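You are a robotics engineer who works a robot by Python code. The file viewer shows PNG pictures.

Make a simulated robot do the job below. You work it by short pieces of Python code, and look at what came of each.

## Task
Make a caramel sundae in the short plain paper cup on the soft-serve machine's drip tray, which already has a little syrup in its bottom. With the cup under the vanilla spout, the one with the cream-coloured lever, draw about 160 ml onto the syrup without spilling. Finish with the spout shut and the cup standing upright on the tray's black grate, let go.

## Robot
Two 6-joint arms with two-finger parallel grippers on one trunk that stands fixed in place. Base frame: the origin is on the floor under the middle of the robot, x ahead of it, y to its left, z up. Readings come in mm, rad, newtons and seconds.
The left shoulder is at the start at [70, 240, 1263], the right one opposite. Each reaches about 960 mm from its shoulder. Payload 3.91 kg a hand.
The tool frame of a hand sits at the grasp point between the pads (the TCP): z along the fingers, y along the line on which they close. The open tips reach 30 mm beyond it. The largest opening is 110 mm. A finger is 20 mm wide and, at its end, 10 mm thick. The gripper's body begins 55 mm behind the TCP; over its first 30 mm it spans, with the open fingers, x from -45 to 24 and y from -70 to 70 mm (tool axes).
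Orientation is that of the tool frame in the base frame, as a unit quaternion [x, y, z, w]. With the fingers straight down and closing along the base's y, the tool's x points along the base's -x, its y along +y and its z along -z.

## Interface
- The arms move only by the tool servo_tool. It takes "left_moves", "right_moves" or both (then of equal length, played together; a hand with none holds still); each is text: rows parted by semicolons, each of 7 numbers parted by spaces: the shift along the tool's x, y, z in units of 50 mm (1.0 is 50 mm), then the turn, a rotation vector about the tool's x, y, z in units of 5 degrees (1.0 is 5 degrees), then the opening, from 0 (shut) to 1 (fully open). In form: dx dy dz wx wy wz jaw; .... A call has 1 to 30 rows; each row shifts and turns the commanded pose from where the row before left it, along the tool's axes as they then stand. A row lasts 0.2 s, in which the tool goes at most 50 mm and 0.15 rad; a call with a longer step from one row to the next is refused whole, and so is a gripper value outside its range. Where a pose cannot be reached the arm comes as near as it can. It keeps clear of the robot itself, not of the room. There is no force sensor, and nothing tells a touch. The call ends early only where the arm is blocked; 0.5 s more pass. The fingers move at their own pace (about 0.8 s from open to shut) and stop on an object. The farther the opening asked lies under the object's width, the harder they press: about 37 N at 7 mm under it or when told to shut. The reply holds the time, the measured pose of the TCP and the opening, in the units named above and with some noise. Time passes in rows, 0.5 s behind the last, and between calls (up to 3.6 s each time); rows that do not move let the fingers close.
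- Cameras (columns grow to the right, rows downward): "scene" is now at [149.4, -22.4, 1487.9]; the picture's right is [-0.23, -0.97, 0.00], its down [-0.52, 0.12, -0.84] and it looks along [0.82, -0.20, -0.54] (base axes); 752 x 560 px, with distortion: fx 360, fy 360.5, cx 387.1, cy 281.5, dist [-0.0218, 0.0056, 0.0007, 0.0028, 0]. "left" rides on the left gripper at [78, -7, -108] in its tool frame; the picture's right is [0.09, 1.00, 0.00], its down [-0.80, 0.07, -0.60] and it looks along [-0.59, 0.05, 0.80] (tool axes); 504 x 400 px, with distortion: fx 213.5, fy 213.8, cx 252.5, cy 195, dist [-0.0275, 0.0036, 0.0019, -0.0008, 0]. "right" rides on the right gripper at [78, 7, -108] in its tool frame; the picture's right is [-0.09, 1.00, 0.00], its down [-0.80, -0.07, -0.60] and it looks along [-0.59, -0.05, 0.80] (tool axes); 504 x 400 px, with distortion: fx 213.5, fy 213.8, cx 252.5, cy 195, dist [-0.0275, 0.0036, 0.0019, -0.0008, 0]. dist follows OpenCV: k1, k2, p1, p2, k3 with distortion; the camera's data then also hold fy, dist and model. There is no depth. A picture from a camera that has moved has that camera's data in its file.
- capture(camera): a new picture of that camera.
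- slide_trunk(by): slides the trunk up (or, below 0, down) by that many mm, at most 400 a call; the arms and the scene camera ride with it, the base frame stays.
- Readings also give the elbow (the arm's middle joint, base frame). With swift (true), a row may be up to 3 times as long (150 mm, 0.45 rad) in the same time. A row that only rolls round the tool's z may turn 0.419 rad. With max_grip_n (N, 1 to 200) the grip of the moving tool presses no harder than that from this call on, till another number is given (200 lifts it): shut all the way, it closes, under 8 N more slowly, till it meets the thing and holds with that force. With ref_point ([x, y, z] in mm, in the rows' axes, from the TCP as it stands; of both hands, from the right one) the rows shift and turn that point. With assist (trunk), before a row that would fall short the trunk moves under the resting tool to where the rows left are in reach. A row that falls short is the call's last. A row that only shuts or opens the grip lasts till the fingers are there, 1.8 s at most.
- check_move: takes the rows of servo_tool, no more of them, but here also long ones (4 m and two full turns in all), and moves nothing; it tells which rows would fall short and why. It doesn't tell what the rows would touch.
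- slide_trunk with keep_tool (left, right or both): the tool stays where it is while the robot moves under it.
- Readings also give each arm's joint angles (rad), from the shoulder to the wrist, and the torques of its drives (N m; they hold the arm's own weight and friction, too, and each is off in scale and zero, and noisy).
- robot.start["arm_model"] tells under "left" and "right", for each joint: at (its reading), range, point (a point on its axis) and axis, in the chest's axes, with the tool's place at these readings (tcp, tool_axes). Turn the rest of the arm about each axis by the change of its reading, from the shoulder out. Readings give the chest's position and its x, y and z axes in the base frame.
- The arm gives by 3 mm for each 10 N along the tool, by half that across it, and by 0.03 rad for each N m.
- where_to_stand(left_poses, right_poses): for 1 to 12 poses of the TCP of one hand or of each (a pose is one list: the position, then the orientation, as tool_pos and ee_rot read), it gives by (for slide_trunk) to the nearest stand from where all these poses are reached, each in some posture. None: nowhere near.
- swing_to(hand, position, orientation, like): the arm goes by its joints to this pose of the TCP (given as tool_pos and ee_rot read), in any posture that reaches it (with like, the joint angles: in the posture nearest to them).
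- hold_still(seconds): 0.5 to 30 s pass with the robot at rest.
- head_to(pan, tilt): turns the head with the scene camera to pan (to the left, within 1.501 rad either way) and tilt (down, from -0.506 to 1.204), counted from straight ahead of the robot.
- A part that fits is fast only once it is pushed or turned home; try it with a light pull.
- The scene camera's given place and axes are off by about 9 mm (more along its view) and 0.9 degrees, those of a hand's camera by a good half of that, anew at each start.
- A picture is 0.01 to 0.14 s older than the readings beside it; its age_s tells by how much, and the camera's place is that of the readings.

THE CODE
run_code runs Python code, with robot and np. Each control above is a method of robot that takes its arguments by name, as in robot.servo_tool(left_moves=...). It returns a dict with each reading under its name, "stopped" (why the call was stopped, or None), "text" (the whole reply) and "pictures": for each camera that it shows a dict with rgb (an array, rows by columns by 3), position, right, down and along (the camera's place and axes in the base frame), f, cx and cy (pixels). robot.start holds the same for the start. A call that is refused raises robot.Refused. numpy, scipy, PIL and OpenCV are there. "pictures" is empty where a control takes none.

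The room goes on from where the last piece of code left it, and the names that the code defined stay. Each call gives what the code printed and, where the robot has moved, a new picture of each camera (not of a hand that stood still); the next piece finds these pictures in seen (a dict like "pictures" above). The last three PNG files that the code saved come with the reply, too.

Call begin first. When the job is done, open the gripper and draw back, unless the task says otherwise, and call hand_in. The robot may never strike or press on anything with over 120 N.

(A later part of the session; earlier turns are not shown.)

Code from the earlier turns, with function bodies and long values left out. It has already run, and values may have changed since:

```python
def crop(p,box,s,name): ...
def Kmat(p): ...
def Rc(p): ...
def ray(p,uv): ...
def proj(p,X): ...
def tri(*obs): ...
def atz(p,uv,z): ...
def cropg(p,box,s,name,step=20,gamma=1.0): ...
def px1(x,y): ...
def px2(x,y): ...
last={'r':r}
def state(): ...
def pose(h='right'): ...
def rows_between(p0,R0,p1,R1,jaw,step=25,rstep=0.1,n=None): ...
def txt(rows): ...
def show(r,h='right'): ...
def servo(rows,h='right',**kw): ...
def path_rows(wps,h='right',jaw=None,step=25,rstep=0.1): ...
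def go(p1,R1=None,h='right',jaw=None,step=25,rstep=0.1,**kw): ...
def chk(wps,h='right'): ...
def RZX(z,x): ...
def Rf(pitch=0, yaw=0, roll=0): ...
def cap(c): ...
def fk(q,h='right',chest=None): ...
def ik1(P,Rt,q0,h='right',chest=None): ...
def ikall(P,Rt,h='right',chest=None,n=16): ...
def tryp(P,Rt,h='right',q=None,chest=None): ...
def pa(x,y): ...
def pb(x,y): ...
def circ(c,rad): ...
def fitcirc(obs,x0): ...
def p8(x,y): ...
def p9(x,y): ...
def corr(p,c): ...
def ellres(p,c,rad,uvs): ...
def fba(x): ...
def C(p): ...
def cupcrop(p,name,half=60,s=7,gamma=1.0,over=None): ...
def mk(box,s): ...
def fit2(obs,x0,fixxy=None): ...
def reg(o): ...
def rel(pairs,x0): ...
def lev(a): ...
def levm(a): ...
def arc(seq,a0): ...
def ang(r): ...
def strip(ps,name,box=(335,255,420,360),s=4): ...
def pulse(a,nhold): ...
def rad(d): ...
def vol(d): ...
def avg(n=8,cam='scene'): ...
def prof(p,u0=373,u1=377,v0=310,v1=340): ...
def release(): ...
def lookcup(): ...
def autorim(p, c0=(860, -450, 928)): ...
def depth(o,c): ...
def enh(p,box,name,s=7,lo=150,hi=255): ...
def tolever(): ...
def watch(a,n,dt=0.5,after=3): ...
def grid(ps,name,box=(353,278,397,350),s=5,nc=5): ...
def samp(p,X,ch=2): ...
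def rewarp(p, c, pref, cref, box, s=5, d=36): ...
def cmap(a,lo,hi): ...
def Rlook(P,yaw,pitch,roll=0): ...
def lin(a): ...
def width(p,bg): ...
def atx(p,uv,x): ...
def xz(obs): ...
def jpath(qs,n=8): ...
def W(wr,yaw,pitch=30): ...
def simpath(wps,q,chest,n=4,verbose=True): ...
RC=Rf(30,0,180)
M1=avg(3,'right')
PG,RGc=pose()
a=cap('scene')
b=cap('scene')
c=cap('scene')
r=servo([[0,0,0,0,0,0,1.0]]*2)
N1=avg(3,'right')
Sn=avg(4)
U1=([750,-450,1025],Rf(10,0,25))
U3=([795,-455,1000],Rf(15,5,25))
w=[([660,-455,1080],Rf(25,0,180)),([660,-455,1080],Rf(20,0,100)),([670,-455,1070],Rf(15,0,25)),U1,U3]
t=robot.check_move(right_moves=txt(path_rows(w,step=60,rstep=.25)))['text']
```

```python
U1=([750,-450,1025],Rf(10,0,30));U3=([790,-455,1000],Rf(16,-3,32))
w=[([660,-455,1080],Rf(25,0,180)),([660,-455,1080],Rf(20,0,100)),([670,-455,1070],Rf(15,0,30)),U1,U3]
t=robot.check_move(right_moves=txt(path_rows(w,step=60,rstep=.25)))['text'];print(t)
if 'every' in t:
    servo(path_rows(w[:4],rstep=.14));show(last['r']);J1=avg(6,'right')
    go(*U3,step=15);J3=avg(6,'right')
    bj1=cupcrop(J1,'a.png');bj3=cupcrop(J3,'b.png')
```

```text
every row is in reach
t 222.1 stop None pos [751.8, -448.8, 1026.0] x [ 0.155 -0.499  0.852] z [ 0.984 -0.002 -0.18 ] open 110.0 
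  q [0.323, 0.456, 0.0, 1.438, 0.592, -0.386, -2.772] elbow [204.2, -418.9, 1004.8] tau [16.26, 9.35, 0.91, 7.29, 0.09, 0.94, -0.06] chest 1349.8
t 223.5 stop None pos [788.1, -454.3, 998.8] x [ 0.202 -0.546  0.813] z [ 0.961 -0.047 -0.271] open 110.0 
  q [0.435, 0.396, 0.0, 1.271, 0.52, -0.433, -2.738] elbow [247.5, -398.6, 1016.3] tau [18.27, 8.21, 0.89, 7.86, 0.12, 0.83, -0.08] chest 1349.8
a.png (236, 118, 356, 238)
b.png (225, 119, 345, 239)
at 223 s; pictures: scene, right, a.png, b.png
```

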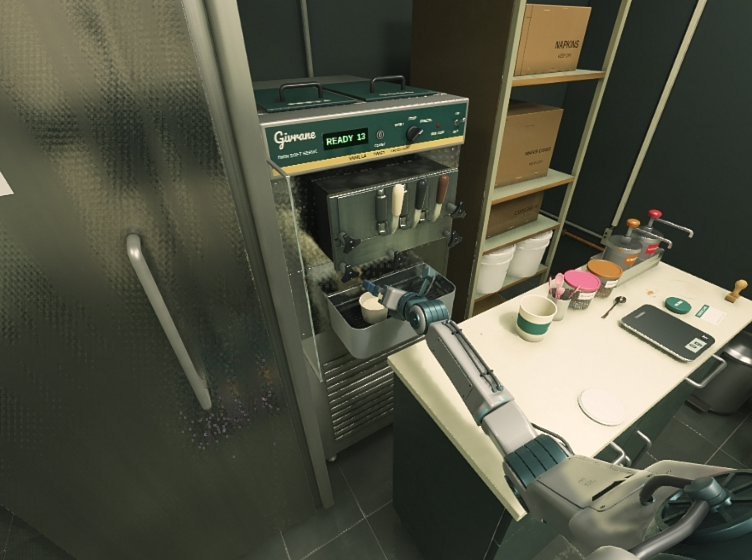

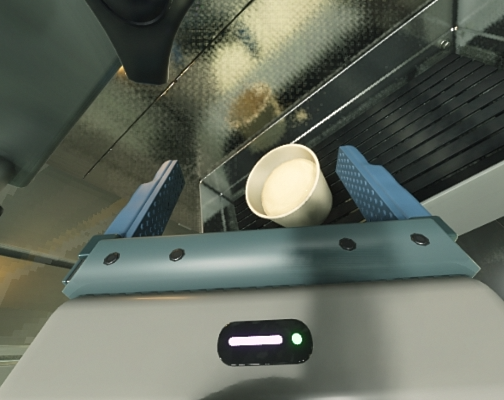

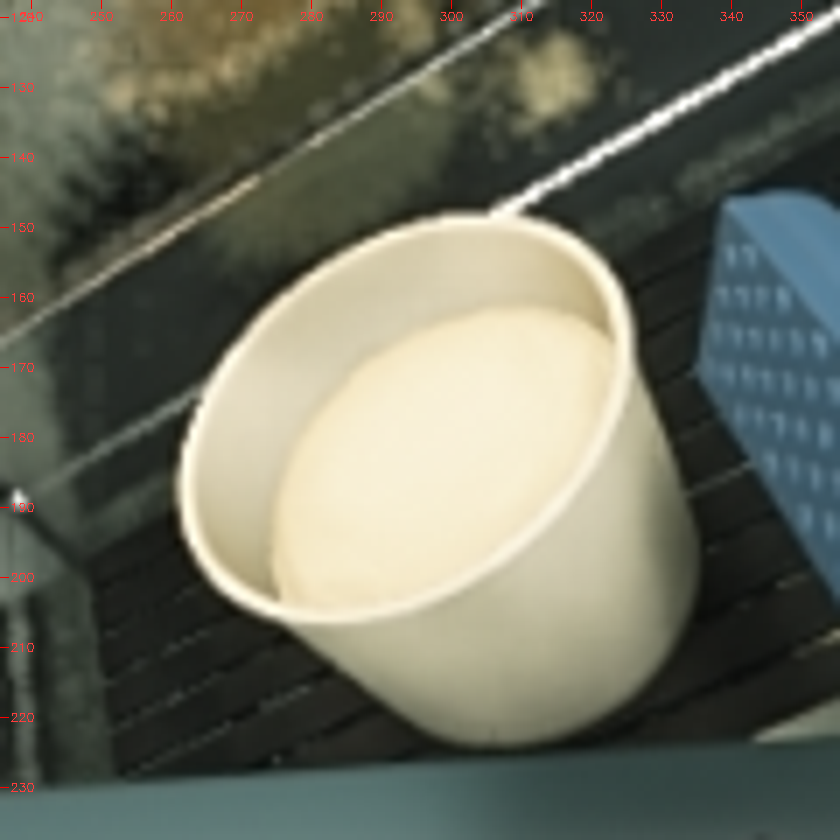

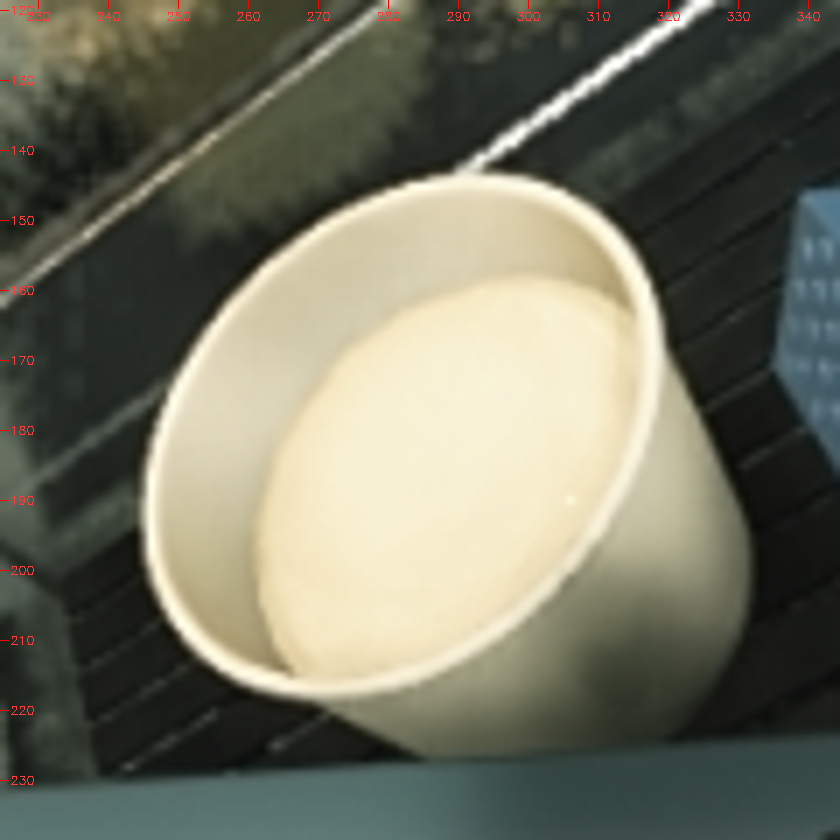

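```python
n1,n3=mk(bj1,7),mk(bj3,7)
oj1=(J1,[n1(177,480),n1(215,360),n1(330,255),n1(480,210),n1(590,245),n1(636,340),n1(590,475),n1(470,580),n1(330,624),n1(220,590)])
oj3=(J3,[n3(142,510),n3(185,355),n3(310,225),n3(480,170),n3(600,215),n3(665,350),n3(610,520),n3(480,645),n3(320,700),n3(190,650)])
cj1,e=reg(oj1);print(cj1,e);cj3,e=reg(oj3);print(cj3,e)
print(autorim(J1),autorim(J3))
h1=(J1,[n1(280,598),n1(271,535),n1(290,455),n1(350,375),n1(440,321),n1(525,305),n1(580,315),n1(612,337)])
h3=(J3,[n3(295,676),n3(258,590),n3(258,510),n3(290,410),n3(360,330),n3(450,287),n3(530,274),n3(600,290),n3(635,318)])
for cs in ((cj1,cj3),(autorim(J1),autorim(J3))):
    print(depth(h1,cs[0]),depth(h3,cs[1]));print(*rel([(h1,cs[0]),(h3,cs[1])],[22,40]))
cupcrop(J3,'b.png',over=[circ(cj3-[0,0,d],rad(d))[::8] for d in (0,18.5,25)]+[circ(cj3,46)[::8]])
```

```text
[ 861.095 -447.239  924.669] [-0.682  0.89   0.88   0.172 -0.776 -0.252  0.552  0.445  0.3   -0.656]
[ 860.464 -446.356  923.407] [-0.853  0.762  1.095  0.407 -1.142 -0.033  0.469  0.294  0.436 -0.67 ]
[ 862.009 -446.62   923.528] [ 860.349 -445.932  923.58 ]
(np.float64(23.3), np.float64(135.0), array([-1.4, -2. , -0.9,  0.2,  0.7,  1. ,  1.1,  0.5])) (np.float64(22.4), np.float64(140.0), array([-1.3, -2.6, -1.8,  0.4,  1.4,  0.9,  1. ,  0.8,  0. ]))
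[21.537 39.596] [-1.03 -2.15 -1.35 -0.31  0.23  0.72  1.05  0.81 -0.56 -2.25 -1.72  0.34  1.34  0.97  1.21  1.28  0.74]
(np.float64(22.8), np.float64(138.0), array([-1.7, -2.3, -1.1,  0.1,  0.7,  1.2,  1.3,  0.9])) (np.float64(22.5), np.float64(139.0), array([-1.7, -2.9, -2. ,  0.3,  1.4,  1. ,  1.2,  1.1,  0.4]))
[21.679 39.805] [-1.34 -2.29 -1.32 -0.17  0.47  1.05  1.42  1.19 -1.13 -2.71 -2.04  0.15  1.27  1.    1.32  1.46  0.95]
b.png (225, 119, 345, 239)
at 223 s; pictures: b.png
```

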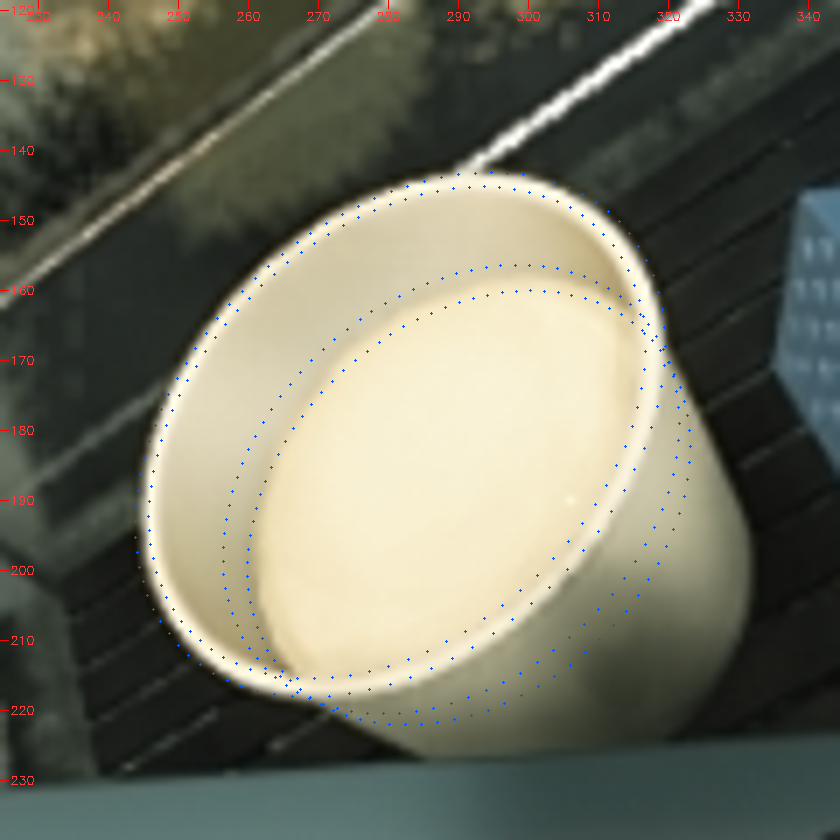

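```python
RG=Rf(12,0,180)
w=[U1,([660,-455,1070],Rf(15,0,30)),([650,-455,1120],Rf(15,0,105)),([650,-453,1200],Rf(12,0,180)),([660,-453,1280],RG)]
t=robot.check_move(right_moves=txt(path_rows(w+[([742,-453,1274],RG)],step=60,rstep=.25)))['text'];print(t)
for a in (0,14): tryp(*lev(a),q=[.6,.6,0,1.7,.5,-.9,0])
if 'every' in t:
    servo(path_rows(w,rstep=.14));show(last['r'])
    r=robot.slide_trunk(by=-50,keep_tool='right');last['r']=r
    r=robot.head_to(pan=-0.55,tilt=0.5);last['r']=r
    go([695,-453,1280],RG,jaw=0.35,step=12)
    Lx=cap('right');cropg(Lx,(130,60,390,260),4,'a.png')
    print(proj(C(Lx),[[739,-453.3,1297],[756,-453,1235]]))
```

```text
every row is in reach
[ 744. -453. 1274.] [ 0.609  0.606  0.     1.724  0.538 -0.946  0.108] 0.0 elbow [ 280. -473. 1085.] wrist [ 558. -453. 1314.]
[ 723.487 -453.    1253.064] [ 0.432  0.639  0.     1.771  0.441 -0.568  0.222] 0.0 elbow [ 227. -484. 1060.] wrist [ 534. -453. 1246.]
t 230.7 stop None pos [660.7, -451.5, 1282.3] x [-0.211 -0.008 -0.977] z [ 0.977 -0.004 -0.211] open 110.0 
  q [0.412, 0.85, 0.0, 1.99, 0.564, -0.946, 0.384] elbow [197.2, -546.7, 1106.0] tau [13.77, 13.09, 0.68, 3.74, -0.1, 0.74, -0.07] chest 1349.8
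t 235.1 stop None pos [695.0, -452.5, 1280.9] x [-0.208  0.003 -0.978] z [ 0.978 -0.003 -0.208] open 91.0 
  q [0.621, 0.737, 0.0, 1.888, 0.595, -1.079, 0.244] elbow [260.6, -511.1, 1060.5] tau [16.76, 10.32, 0.9, 3.18, -0.18, 0.8, -0.12] chest 1298.5
[[257.818 184.65 ]
 [251.758 102.341]]
at 235 s; pictures: scene, right, left, a.png
```

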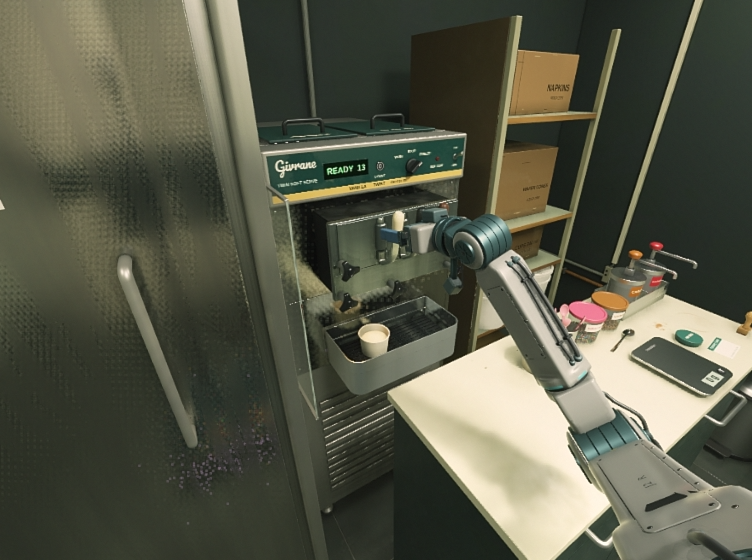

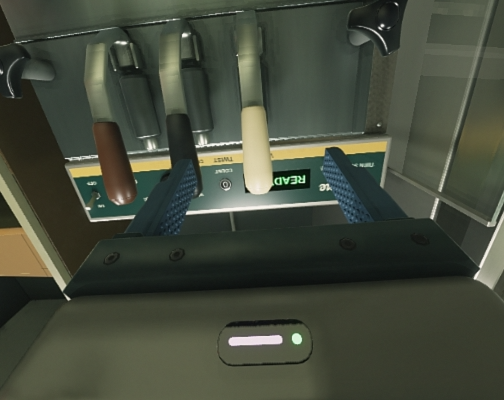

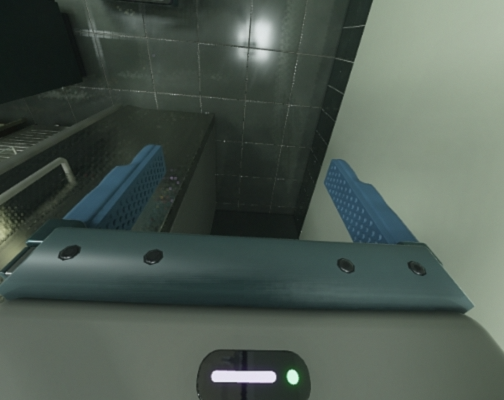

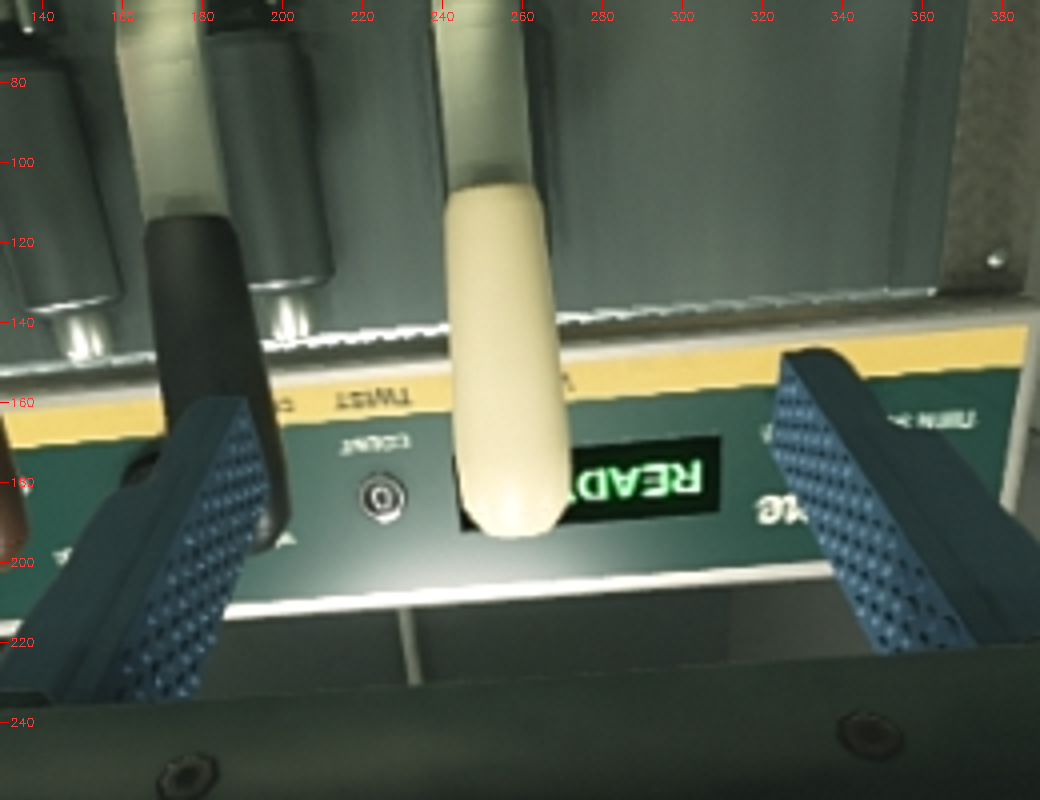

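```python
r=servo([[0,0,-0.1,0,0,0,0.35],[0,0,0,0,0,0,0.35]],max_grip_n=35);show(r)
r=robot.hold_still(seconds=0.8);last['r']=r;print(r['right_opening'])
if r['right_opening']<42:
    go([722,-453,1277],RG,step=10);go([742,-453,1274],RG,step=8)
    Lx=cap('right');cropg(Lx,(130,60,390,260),4,'a.png')
```

```text
t 238.0 stop None pos [689.4, -451.7, 1282.0] x [-0.211  0.004 -0.977] z [ 0.977 -0.001 -0.211] open 39.1 
  q [0.614, 0.75, 0.0, 1.902, 0.602, -1.086, 0.26] elbow [258.6, -521.7, 1061.5] tau [16.72, 11.32, 0.76, 3.33, 0.01, 0.85, -0.08] chest 1298.5
39.1
t 240.1 stop None pos [722.2, -453.4, 1277.8] x [-0.207 -0.001 -0.978] z [ 0.978 -0.002 -0.207] open 39.1 
  q [0.67, 0.665, 0.0, 1.803, 0.571, -1.065, 0.164] elbow [287.3, -492.6, 1056.1] tau [17.21, 9.39, 0.59, 4.68, -0.09, 0.9, -0.06] chest 1298.5
t 241.2 stop None pos [741.1, -453.6, 1272.3] x [-0.207 -0.001 -0.978] z [ 0.978 -0.002 -0.207] open 39.1 
  q [0.702, 0.618, 0.0, 1.745, 0.553, -1.051, 0.117] elbow [298.6, -476.8, 1056.1] tau [18.83, 8.73, 0.71, 4.74, -0.02, 1.02, -0.14] chest 1298.5
at 241 s; pictures: scene, right, a.png
```

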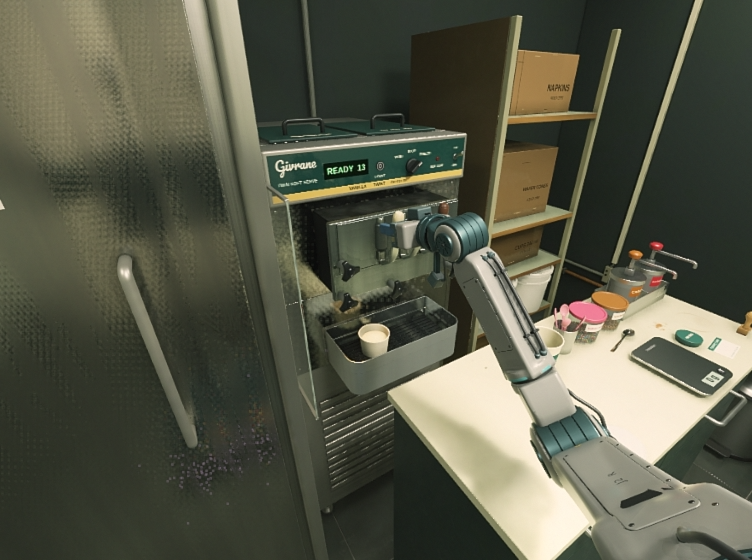

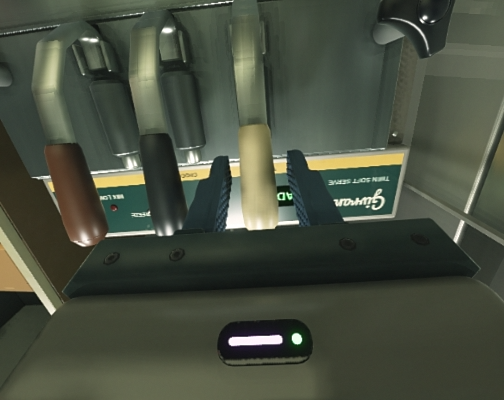

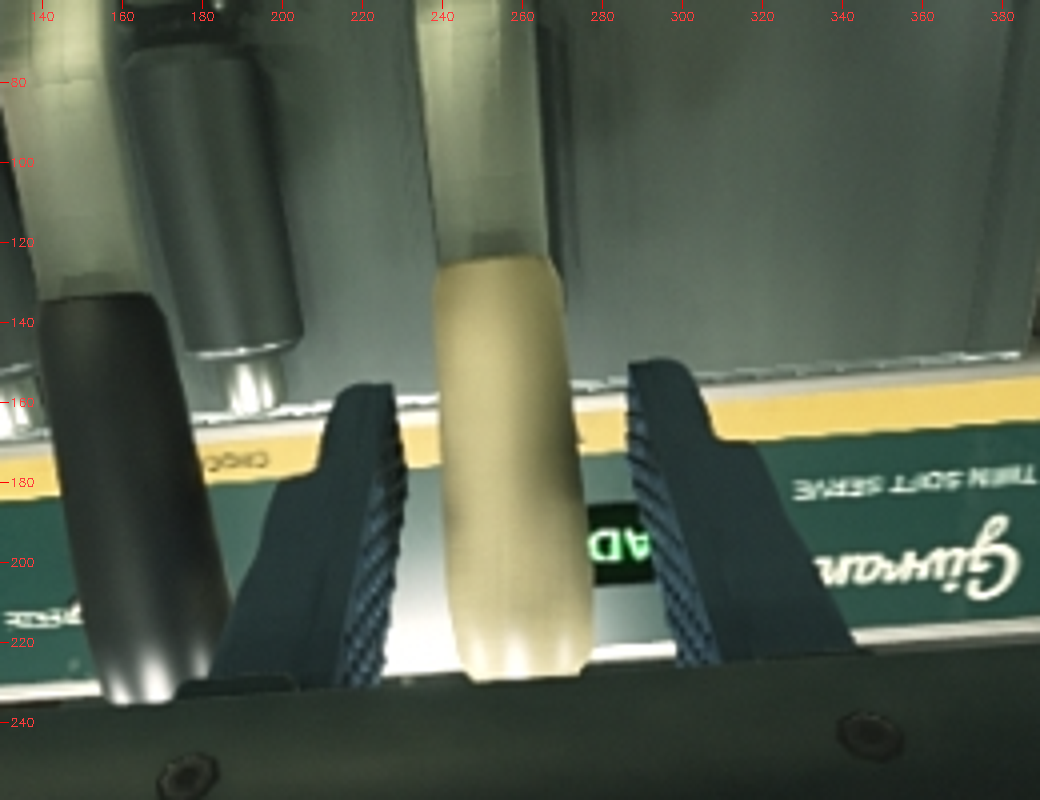

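```python
r=servo([[0,0,0,0,0,0,0.0]]*2,max_grip_n=35);show(r)
Gm,RGm=pose();T0=avg(4);Lc0=cap('right');print('t0',r['time'])
if 19<r['right_opening']<27:
    r=robot.hold_still(seconds=0.5);last['r']=r;print(r['time'])
    A5,Bp5,La5=pulse(14,7)
    T1=avg(4);Lc1=cap('right')
    strip([T0,A5,T1],'a.png',(350,285,400,365),7);strip([Lc0,La5,Lc1],'b.png',(100,0,350,240),2)
    print(prof(T0,373,377,320,350).round().astype(int));print(prof(T1,373,377,320,350).round().astype(int))
```

```text
t 242.2 stop None pos [741.8, -453.0, 1272.0] x [-0.207 -0.001 -0.978] z [ 0.978 -0.002 -0.207] open 22.9 
  q [0.703, 0.618, 0.0, 1.744, 0.552, -1.054, 0.115] elbow [302.6, -475.4, 1056.1] tau [17.92, 8.59, 1.04, 4.53, 0.22, 0.72, -0.05] chest 1298.5
t0 242.2
242.7
pulse 14 7 244.6 245.9 [13.4, -0.1, -14.2] [0.1, 1.9, -0.2]
[ 39  36  36 119 212 196 190 188 186 181 189 214 220 222 225 227 228 228 227 227 227 226 222 176 175 175 174 173 171 168]
[ 39  36  36 123 214 197 191 190 188 184 194 215 220 223 226 227 228 227 228 227 227 226 221 174 173 175 174 173 173 170]
at 247 s; pictures: scene, right, a.png, b.png
```

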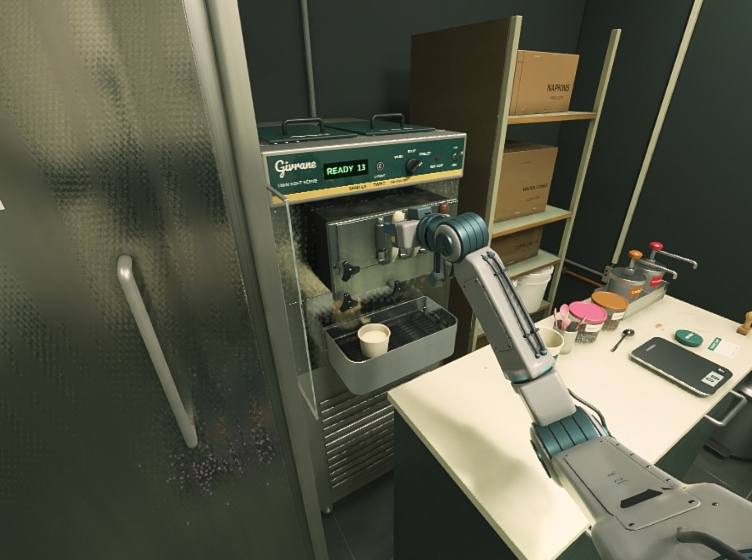

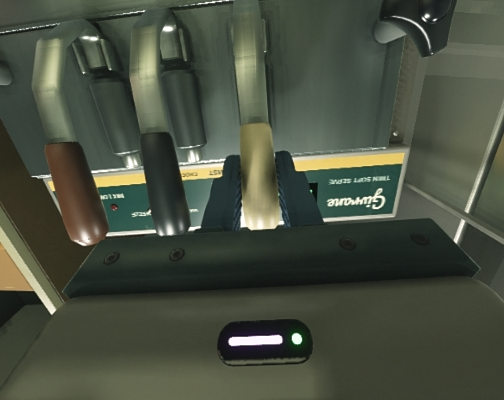

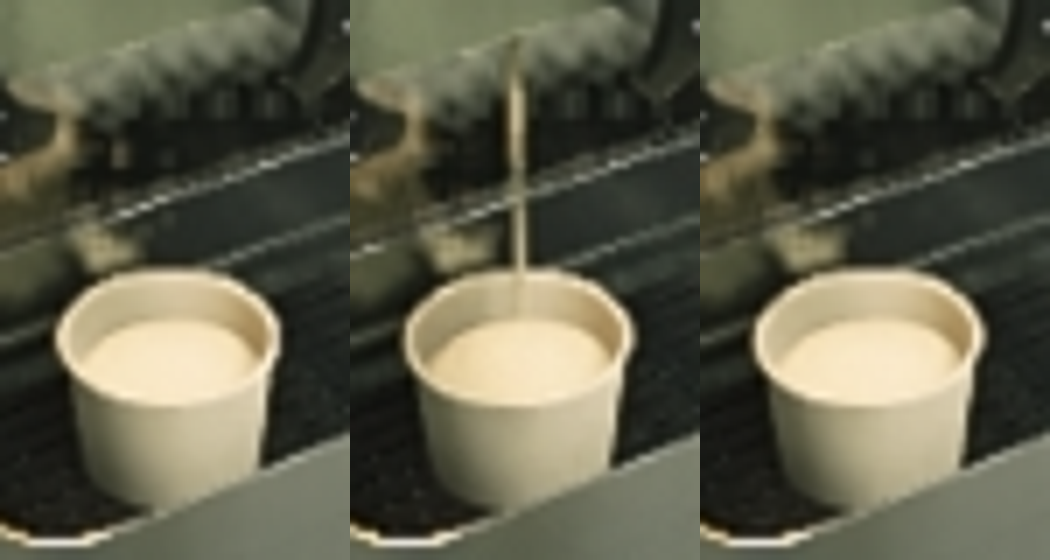

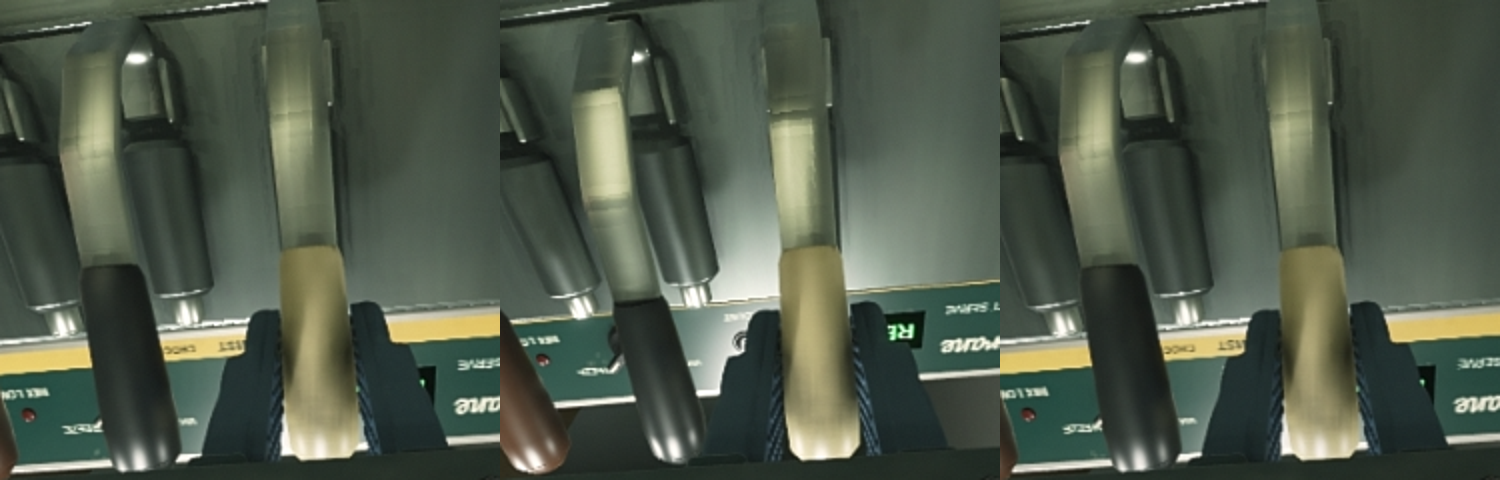

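```python
r=servo(arc([-1.2,-1.2],0));print(ang(r),r['right_joint torques'])
r=servo([[0,0,0,0,0,0,0.35]]*2);print(r['right_opening'])
go([660,-453,1290],RG,step=15)
Lf=avg(3,'right');cropg(Lf,(60,0,390,240),3.3,'a.png',gamma=.8)
```

```text
(np.float64(0.1), np.float64(2.1), np.float64(0.8)) [21.92, 8.94, 0.79, 4.58, -0.03, 1.86, -0.06]
39.0
t 251.0 stop None pos [659.7, -453.3, 1291.4] x [-0.211  0.003 -0.977] z [ 0.977 -0.003 -0.211] open 39.0 
  q [0.567, 0.855, 0.0, 1.984, 0.641, -1.086, 0.354] elbow [232.1, -548.0, 1080.8] tau [14.35, 12.29, 0.77, 3.08, -0.09, 0.89, -0.02] chest 1296.8
at 251 s; pictures: scene, right, a.png
```

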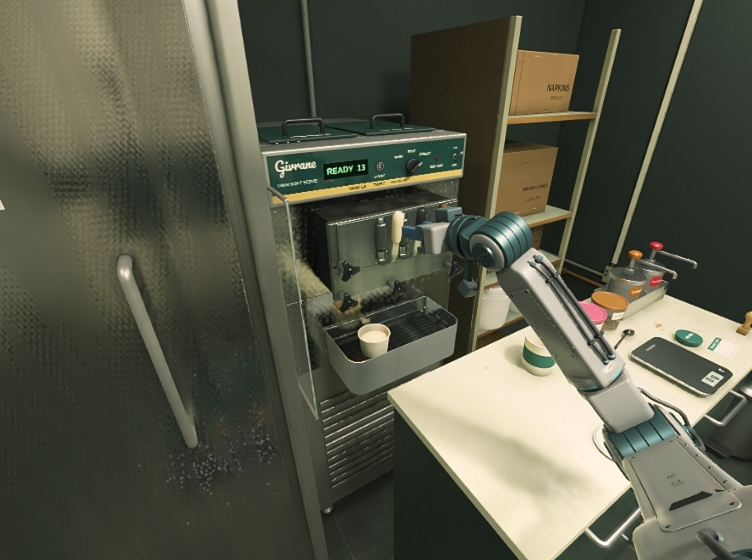

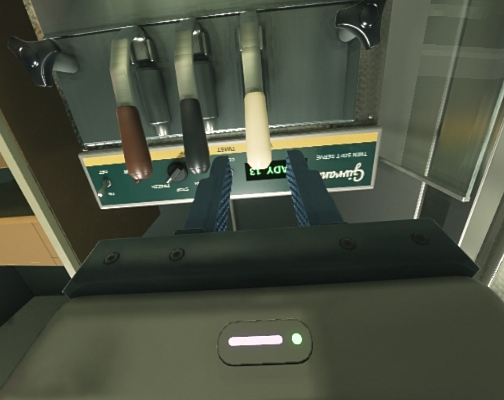

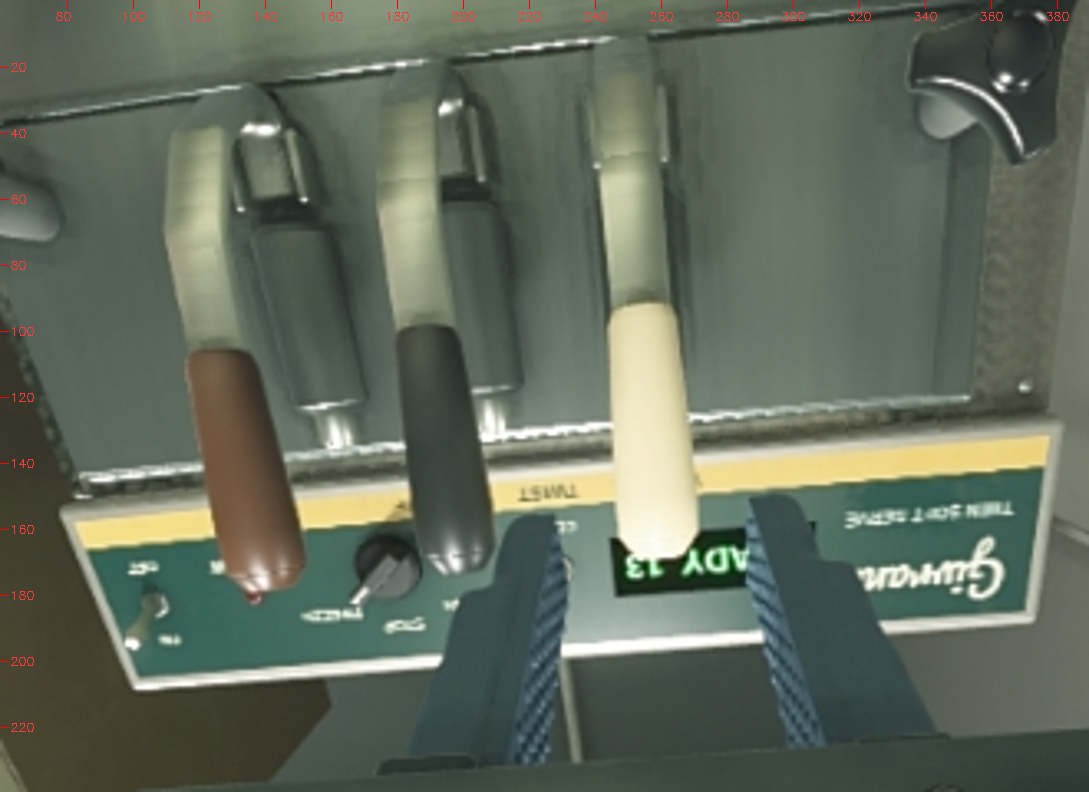

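```python
r=robot.slide_trunk(by=1349-last['r']['chest position'][2],keep_tool='right');last['r']=r
w=[([640,-450,1150],Rf(25,0,180)),([690,-450,1040],RC)]
t=robot.check_move(right_moves=txt(path_rows(w,step=60,rstep=.25)))['text'];print(t)
if 'every' in t:
    servo(path_rows(w,jaw=1.0));show(last['r'])
    go([770,-449.5,1000],RC,step=15);go([800,-449.5,975],RC,step=10)
    M3=avg(3,'right');strip([M1,M3],'a.png',(180,70,340,170),3.5 and 3)
```

```text
every row is in reach
t 255.3 stop None pos [690.9, -450.7, 1039.0] x [-0.504 -0.004 -0.864] z [ 0.864  0.005 -0.504] open 109.9 
  q [0.274, 0.578, 0.0, 1.684, 0.532, -0.892, 0.072] elbow [183.0, -462.1, 1020.7] tau [14.54, 10.91, 0.69, 6.49, -0.02, 0.72, -0.14] chest 1347.2
t 257.1 stop None pos [770.5, -450.8, 1001.2] x [-0.504  0.002 -0.864] z [ 0.864 -0.001 -0.504] open 109.9 
  q [0.459, 0.429, 0.0, 1.358, 0.506, -0.794, -0.12] elbow [250.3, -411.3, 1024.7] tau [18.25, 8.48, 0.62, 7.46, 0.1, 0.88, -0.1] chest 1346.8
t 258.4 stop None pos [800.3, -449.0, 975.8] x [-0.494  0.003 -0.87 ] z [ 0.87   0.001 -0.494] open 109.9 
  q [0.525, 0.382, 0.0, 1.192, 0.524, -0.696, -0.213] elbow [276.9, -394.3, 1027.2] tau [19.83, 7.38, 0.83, 7.81, 0.26, 0.87, -0.12] chest 1346.8
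at 258 s; pictures: scene, right, left, a.png
```

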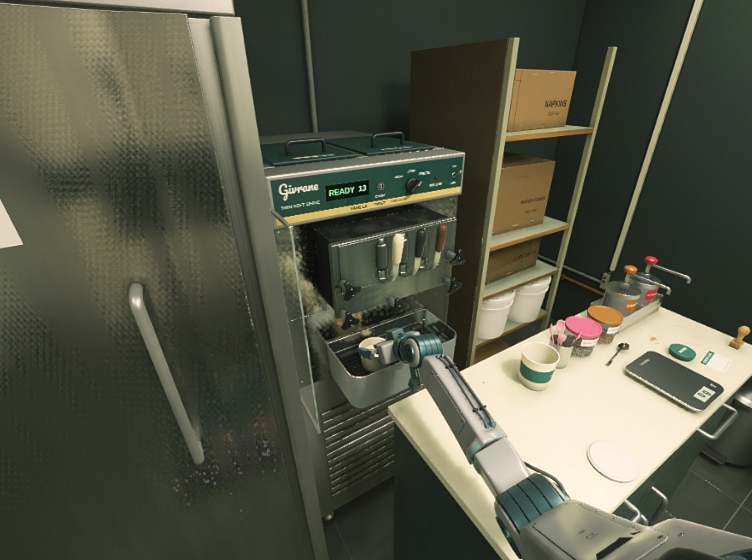

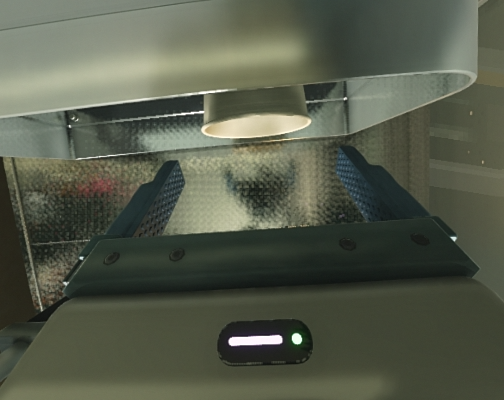

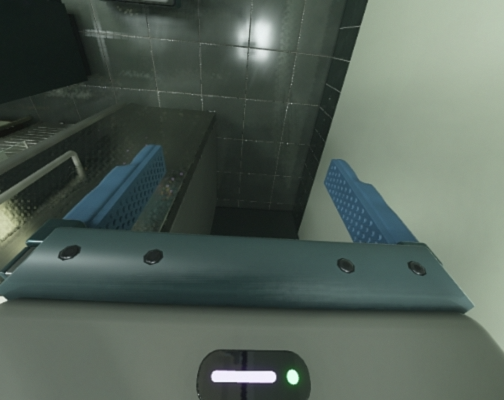

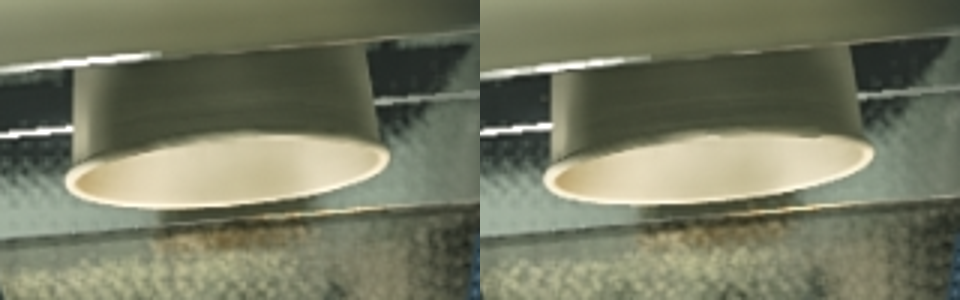

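```python
go([835,-449.5,948],RC,step=8);go([855,-449.5,923],RC,step=8)
r=servo([[0,0,0,0,0,0,0.86]]*2,max_grip_n=10);print(r['right_opening'])
r=servo([[0,0,0,0,0,0,0.78]]*2,max_grip_n=4);print(r['right_opening'])
r=robot.hold_still(seconds=2.0);last['r']=r;print(r['right_opening']);a=cap('scene')
r=servo([[0,0,0,0,0,0,1.0]]*2,max_grip_n=35);print(r['right_opening'])
r=robot.hold_still(seconds=0.6);last['r']=r;print(r['right_opening'])
if r['right_opening']>105:
    go([830,-449.5,960],RC,step=8);go([790,-450,990],RC,step=10);N3=avg(3,'right')
    go([670,-470,1065],RC);Sn2=avg(4)
    strip([N1,N3],'a.png',(180,50,340,150),3);cupcrop(Sn2,'b.png',half=35,s=12)
```

```text
t 260.1 stop None pos [833.5, -448.9, 946.7] x [-0.498 -0.006 -0.867] z [ 0.867 -0.006 -0.498] open 109.9 
  q [0.627, 0.339, 0.0, 0.965, 0.564, -0.592, -0.342] elbow [311.7, -375.4, 1047.6] tau [21.29, 6.67, 0.57, 8.09, 0.32, 0.85, -0.1] chest 1346.8
t 261.5 stop None pos [855.7, -450.5, 924.2] x [-0.501  0.003 -0.865] z [ 0.865  0.005 -0.501] open 109.9 
  q [0.717, 0.312, 0.0, 0.756, 0.66, -0.499, -0.489] elbow [343.2, -368.2, 1064.4] tau [22.93, 6.14, 0.61, 8.1, 0.34, 0.79, -0.1] chest 1346.8
95.0
85.5
85.5
109.4
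109.4
t 270.1 stop None pos [831.1, -448.7, 958.0] x [-0.498  0.003 -0.867] z [ 0.867  0.001 -0.498] open 109.4 
  q [0.616, 0.346, 0.0, 1.011, 0.553, -0.625, -0.311] elbow [311.8, -379.9, 1045.3] tau [20.47, 7.89, 0.8, 8.51, 0.38, 0.75, -0.11] chest 1346.8
t 271.7 stop None pos [788.7, -449.2, 989.2] x [-0.504 -0.006 -0.864] z [ 0.864 -0.003 -0.504] open 109.4 
  q [0.506, 0.4, 0.0, 1.265, 0.503, -0.756, -0.173] elbow [269.4, -402.5, 1027.7] tau [18.67, 8.66, 0.77, 8.06, 0.15, 0.67, -0.08] chest 1346.5
t 273.5 stop None pos [670.7, -471.0, 1065.3] x [-0.5    0.002 -0.866] z [ 0.866  0.003 -0.5  ] open 109.4 
  q [0.236, 0.688, 0.0, 1.751, 0.593, -0.899, 0.145] elbow [165.0, -501.3, 1045.6] tau [12.51, 12.94, 0.69, 6.13, -0.03, 0.71, -0.03] chest 1346.5
b.png (339, 314, 409, 384)
at 274 s; pictures: scene, right, a.png, b.png
```

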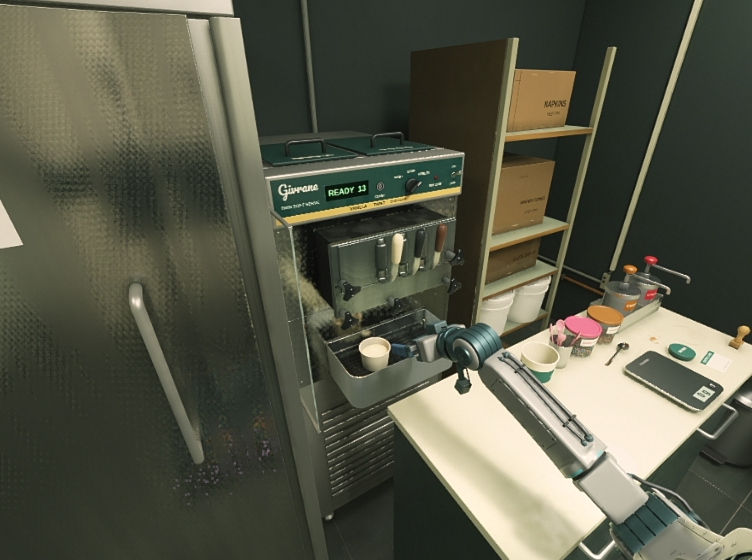

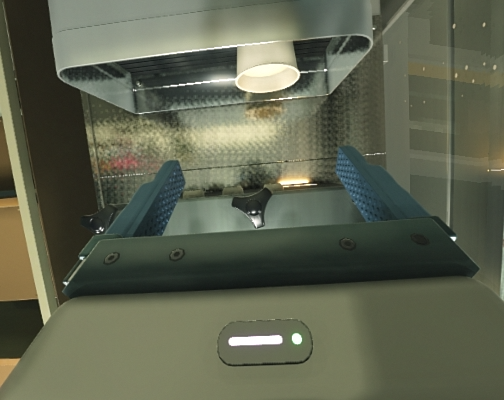

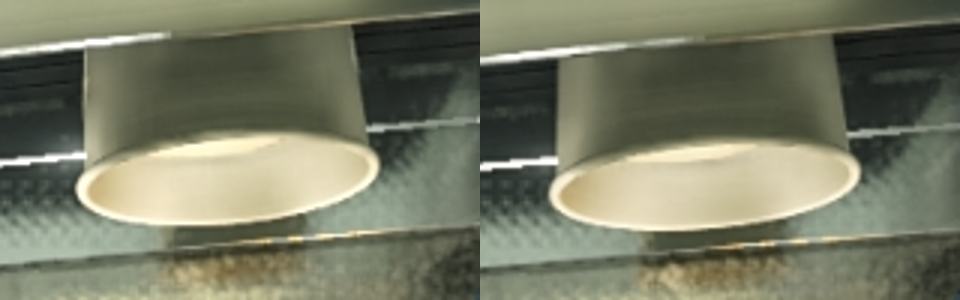

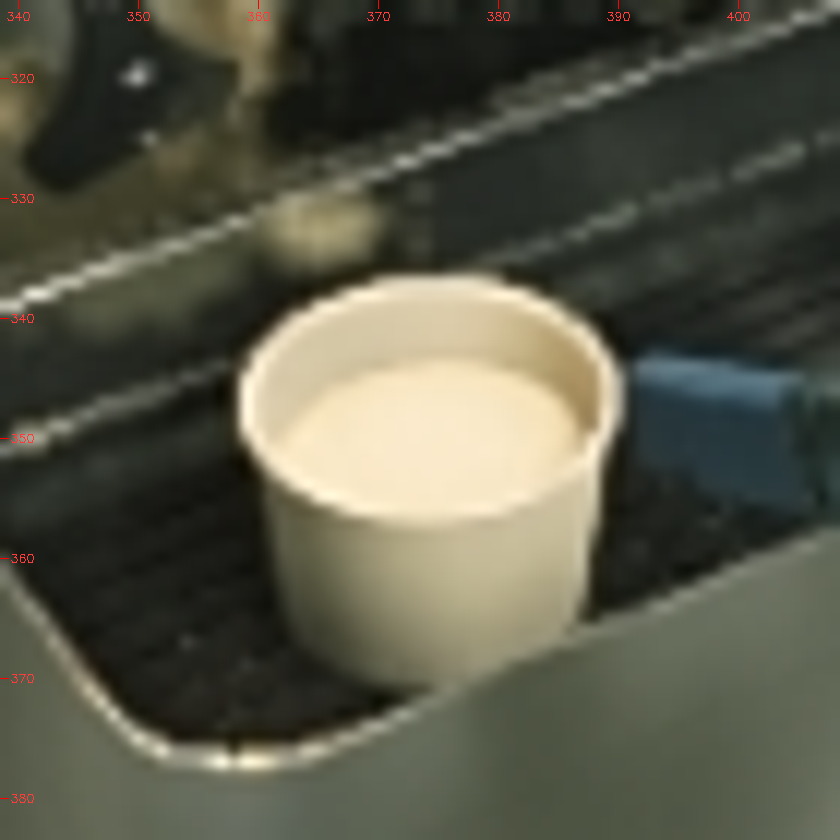

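```python
go([770,-449.5,1000],RC,step=20);go([800,-449.5,975],RC,step=10)
go([835,-449.5,948],RC,step=8);go([855,-449.5,922],RC,step=8)
r=servo([[0,0,0,0,0,0,0.86]]*2,max_grip_n=10)
r=servo([[0,0,0,0,0,0,0.75]]*2,max_grip_n=5);print(r['right_opening'])
a=cap('scene')
r=servo([[0,.06,0,0,0,0,.75],[0,.06,0,0,0,0,.75],[0,0,0,0,0,0,.75]]);b=cap('scene');print(r['right_tool_pos'])
r=servo([[0,-.08,0,0,0,0,.75]]*3+[[0,0,0,0,0,0,.75]]);c=cap('scene');print(r['right_tool_pos'])
r=servo([[0,.06,0,0,0,0,.75]]*2+[[0,0,0,0,0,0,.75]]*3);d=cap('scene');print(r['right_tool_pos'])
r=servo([[0,0,0,0,0,0,0.86]]*2,max_grip_n=10)
r=servo([[0,0,0,0,0,0,1.0]]*2,max_grip_n=35)
r=robot.hold_still(seconds=0.6);last['r']=r;print(r['right_opening'])
strip([a,b,c,d],'c.png',(350,320,395,380),6)
if r['right_opening']>105:
    go([830,-449.5,960],RC,step=8);go([790,-450,990],RC,step=10);N4=avg(3,'right')
    go([670,-470,1065],RC);Sn3=avg(4)
    strip([N3,N4],'a.png',(180,50,340,150),3);strip([Sn2,Sn3],'b.png',(350,325,400,380),10)
```

```text
t 275.5 stop None pos [770.6, -448.5, 1000.4] x [-0.498  0.001 -0.867] z [ 0.867  0.002 -0.498] open 109.4 
  q [0.457, 0.429, 0.0, 1.356, 0.517, -0.785, -0.127] elbow [249.6, -411.7, 1019.0] tau [18.34, 8.32, 0.92, 7.61, 0.11, 0.91, -0.11] chest 1346.5
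t 276.9 stop None pos [799.4, -450.4, 975.0] x [-0.502 -0.006 -0.865] z [ 0.865  0.001 -0.502] open 109.4 
  q [0.531, 0.384, 0.0, 1.187, 0.529, -0.707, -0.225] elbow [281.8, -394.8, 1030.5] tau [19.7, 7.62, 0.63, 7.81, 0.16, 0.66, -0.14] chest 1346.5
t 278.5 stop None pos [835.2, -449.8, 947.5] x [-0.498  0.003 -0.867] z [ 0.867 -0.002 -0.498] open 109.4 
  q [0.634, 0.337, 0.0, 0.958, 0.564, -0.593, -0.337] elbow [316.8, -374.9, 1046.6] tau [21.53, 6.37, 1.03, 8.03, 0.38, 0.83, -0.1] chest 1346.5
t 280.3 stop None pos [855.3, -450.1, 922.0] x [-0.498  0.003 -0.867] z [ 0.867 -0.002 -0.498] open 109.4 
  q [0.714, 0.311, 0.0, 0.756, 0.649, -0.492, -0.48] elbow [343.7, -368.3, 1064.1] tau [22.14, 6.04, 1.07, 8.41, 0.29, 0.6, -0.03] chest 1346.5
81.3
[855.4, -442.7, 922.4]
[856.7, -457.1, 922.4]
[856.4, -451.1, 921.9]
110.0
t 292.2 stop None pos [831.0, -450.1, 960.1] x [-0.498  0.001 -0.867] z [ 0.867  0.006 -0.498] open 110.0 
  q [0.618, 0.351, 0.0, 1.014, 0.567, -0.634, -0.318] elbow [309.0, -380.6, 1046.7] tau [21.32, 7.63, 0.62, 7.78, 0.34, 0.74, -0.16] chest 1346.5
t 293.9 stop None pos [788.2, -449.2, 991.7] x [-0.504 -0.001 -0.864] z [ 0.864 -0.009 -0.504] open 110.0 
  q [0.504, 0.4, 0.0, 1.269, 0.497, -0.757, -0.162] elbow [272.9, -400.4, 1027.9] tau [18.6, 8.41, 1.02, 8.02, 0.12, 0.65, -0.07] chest 1346.5
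t 295.6 stop None pos [670.6, -471.7, 1061.2] x [-0.501  0.    -0.865] z [ 0.865  0.004 -0.501] open 110.0 
  q [0.236, 0.686, 0.0, 1.747, 0.593, -0.901, 0.141] elbow [164.7, -498.8, 1045.8] tau [13.01, 13.06, 0.62, 6.1, 0.15, 0.82, -0.08] chest 1347.1
at 296 s; pictures: scene, c.png, a.png, b.png
```

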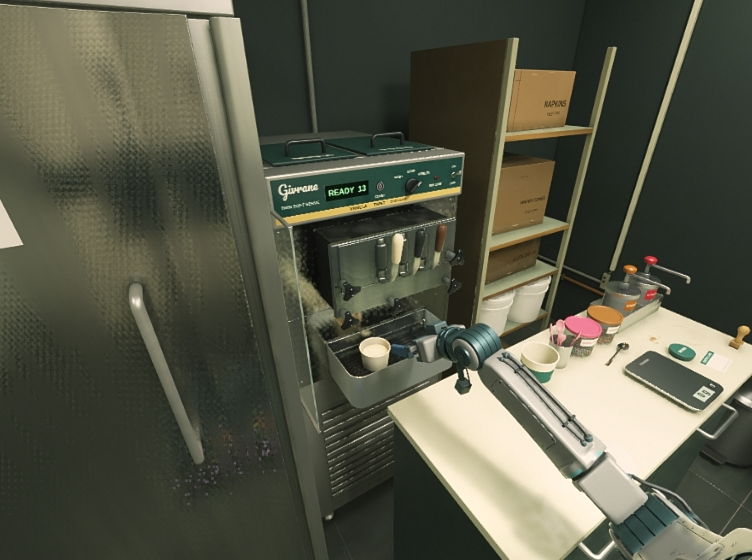

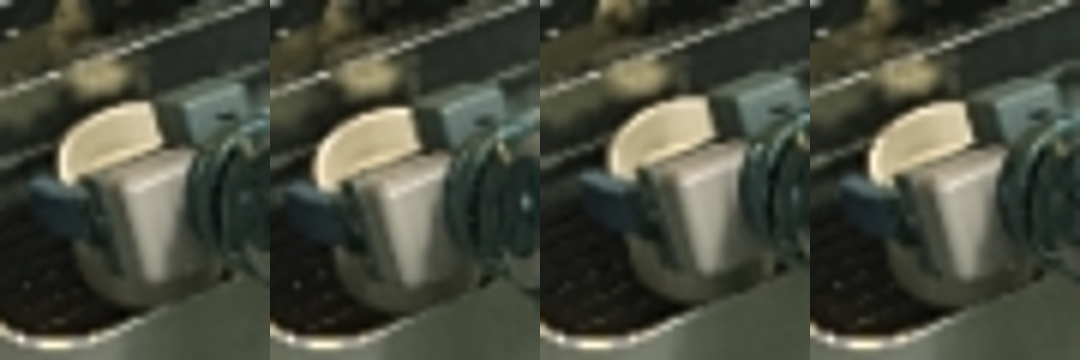

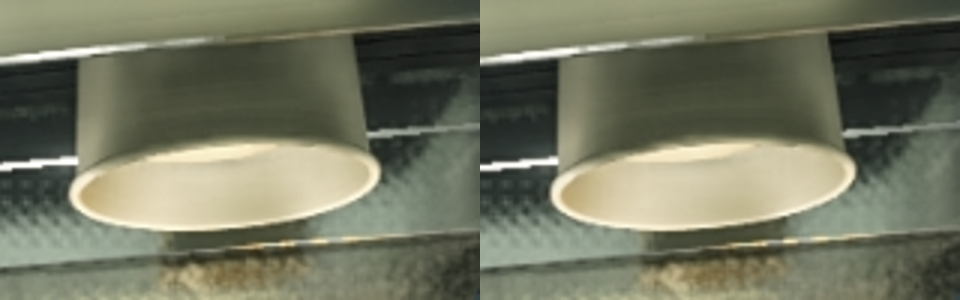

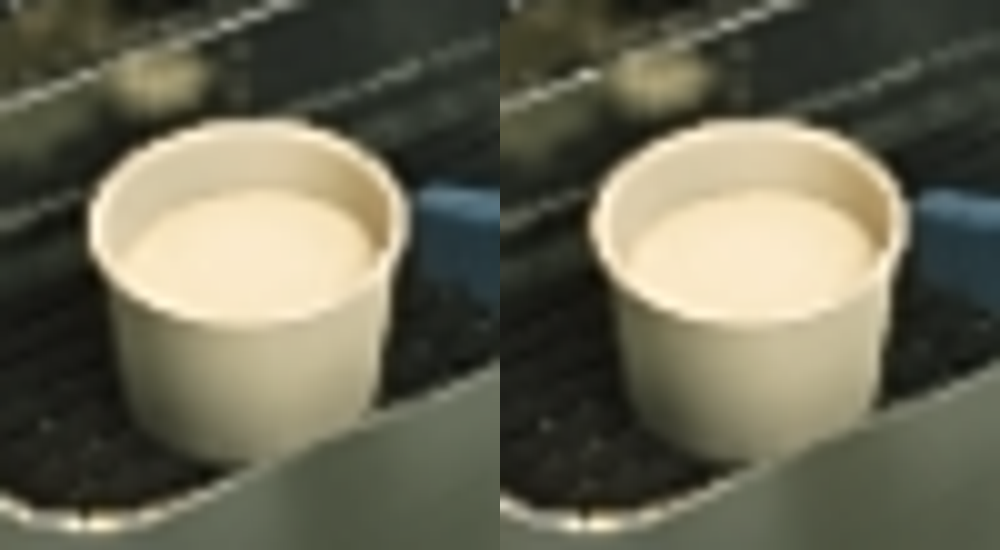

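```python
w=[([660,-455,1080],Rf(25,0,180)),([660,-455,1080],Rf(20,0,100)),([670,-455,1070],Rf(15,0,30)),U1,U3]
t=robot.check_move(right_moves=txt(path_rows(w,step=60,rstep=.25)))['text'];print(t)
if 'every' in t:
    servo(path_rows(w[:4],rstep=.14));Z1=avg(6,'right')
    go(*U3,step=15);Z3=avg(6,'right')
    bz3=cupcrop(Z3,'a.png');cropg(Z1,(170,60,504,240),3,'b.png',gamma=.6)
    print(autorim(Z1),autorim(Z3))
    servo(path_rows([U1,([660,-455,1080],Rf(15,0,40)),([600,-420,1150],Rf(20,0,80))]));show(last['r'])
    r=robot.hold_still(seconds=4);last['r']=r
    Sf=avg(4);cropg(Sf,(255,140,485,420),4,'c.png',gamma=.8)
```

```text
every row is in reach
t 302.6 stop None pos [790.2, -455.3, 1001.2] x [ 0.204 -0.538  0.818] z [ 0.961 -0.05  -0.272] open 110.0 
  q [0.443, 0.396, 0.0, 1.272, 0.504, -0.442, -2.733] elbow [250.1, -398.1, 1013.9] tau [18.56, 8.12, 0.78, 7.72, 0.12, 0.99, -0.18] chest 1346.1
a.png (225, 122, 345, 242)
[ 858.469 -449.037  923.295] [ 858.21  -447.328  926.161]
t 306.2 stop None pos [600.0, -420.9, 1150.5] x [ 0.065 -0.985  0.157] z [ 0.94   0.008 -0.342] open 110.0 
  q [0.073, 0.86, 0.0, 2.114, 0.424, -0.871, -1.208] elbow [110.9, -548.4, 1079.8] tau [9.36, 13.86, 0.79, 4.46, -0.14, 0.68, -0.06] chest 1346.4
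at 310 s; pictures: scene, right, a.png, b.png, c.png
```

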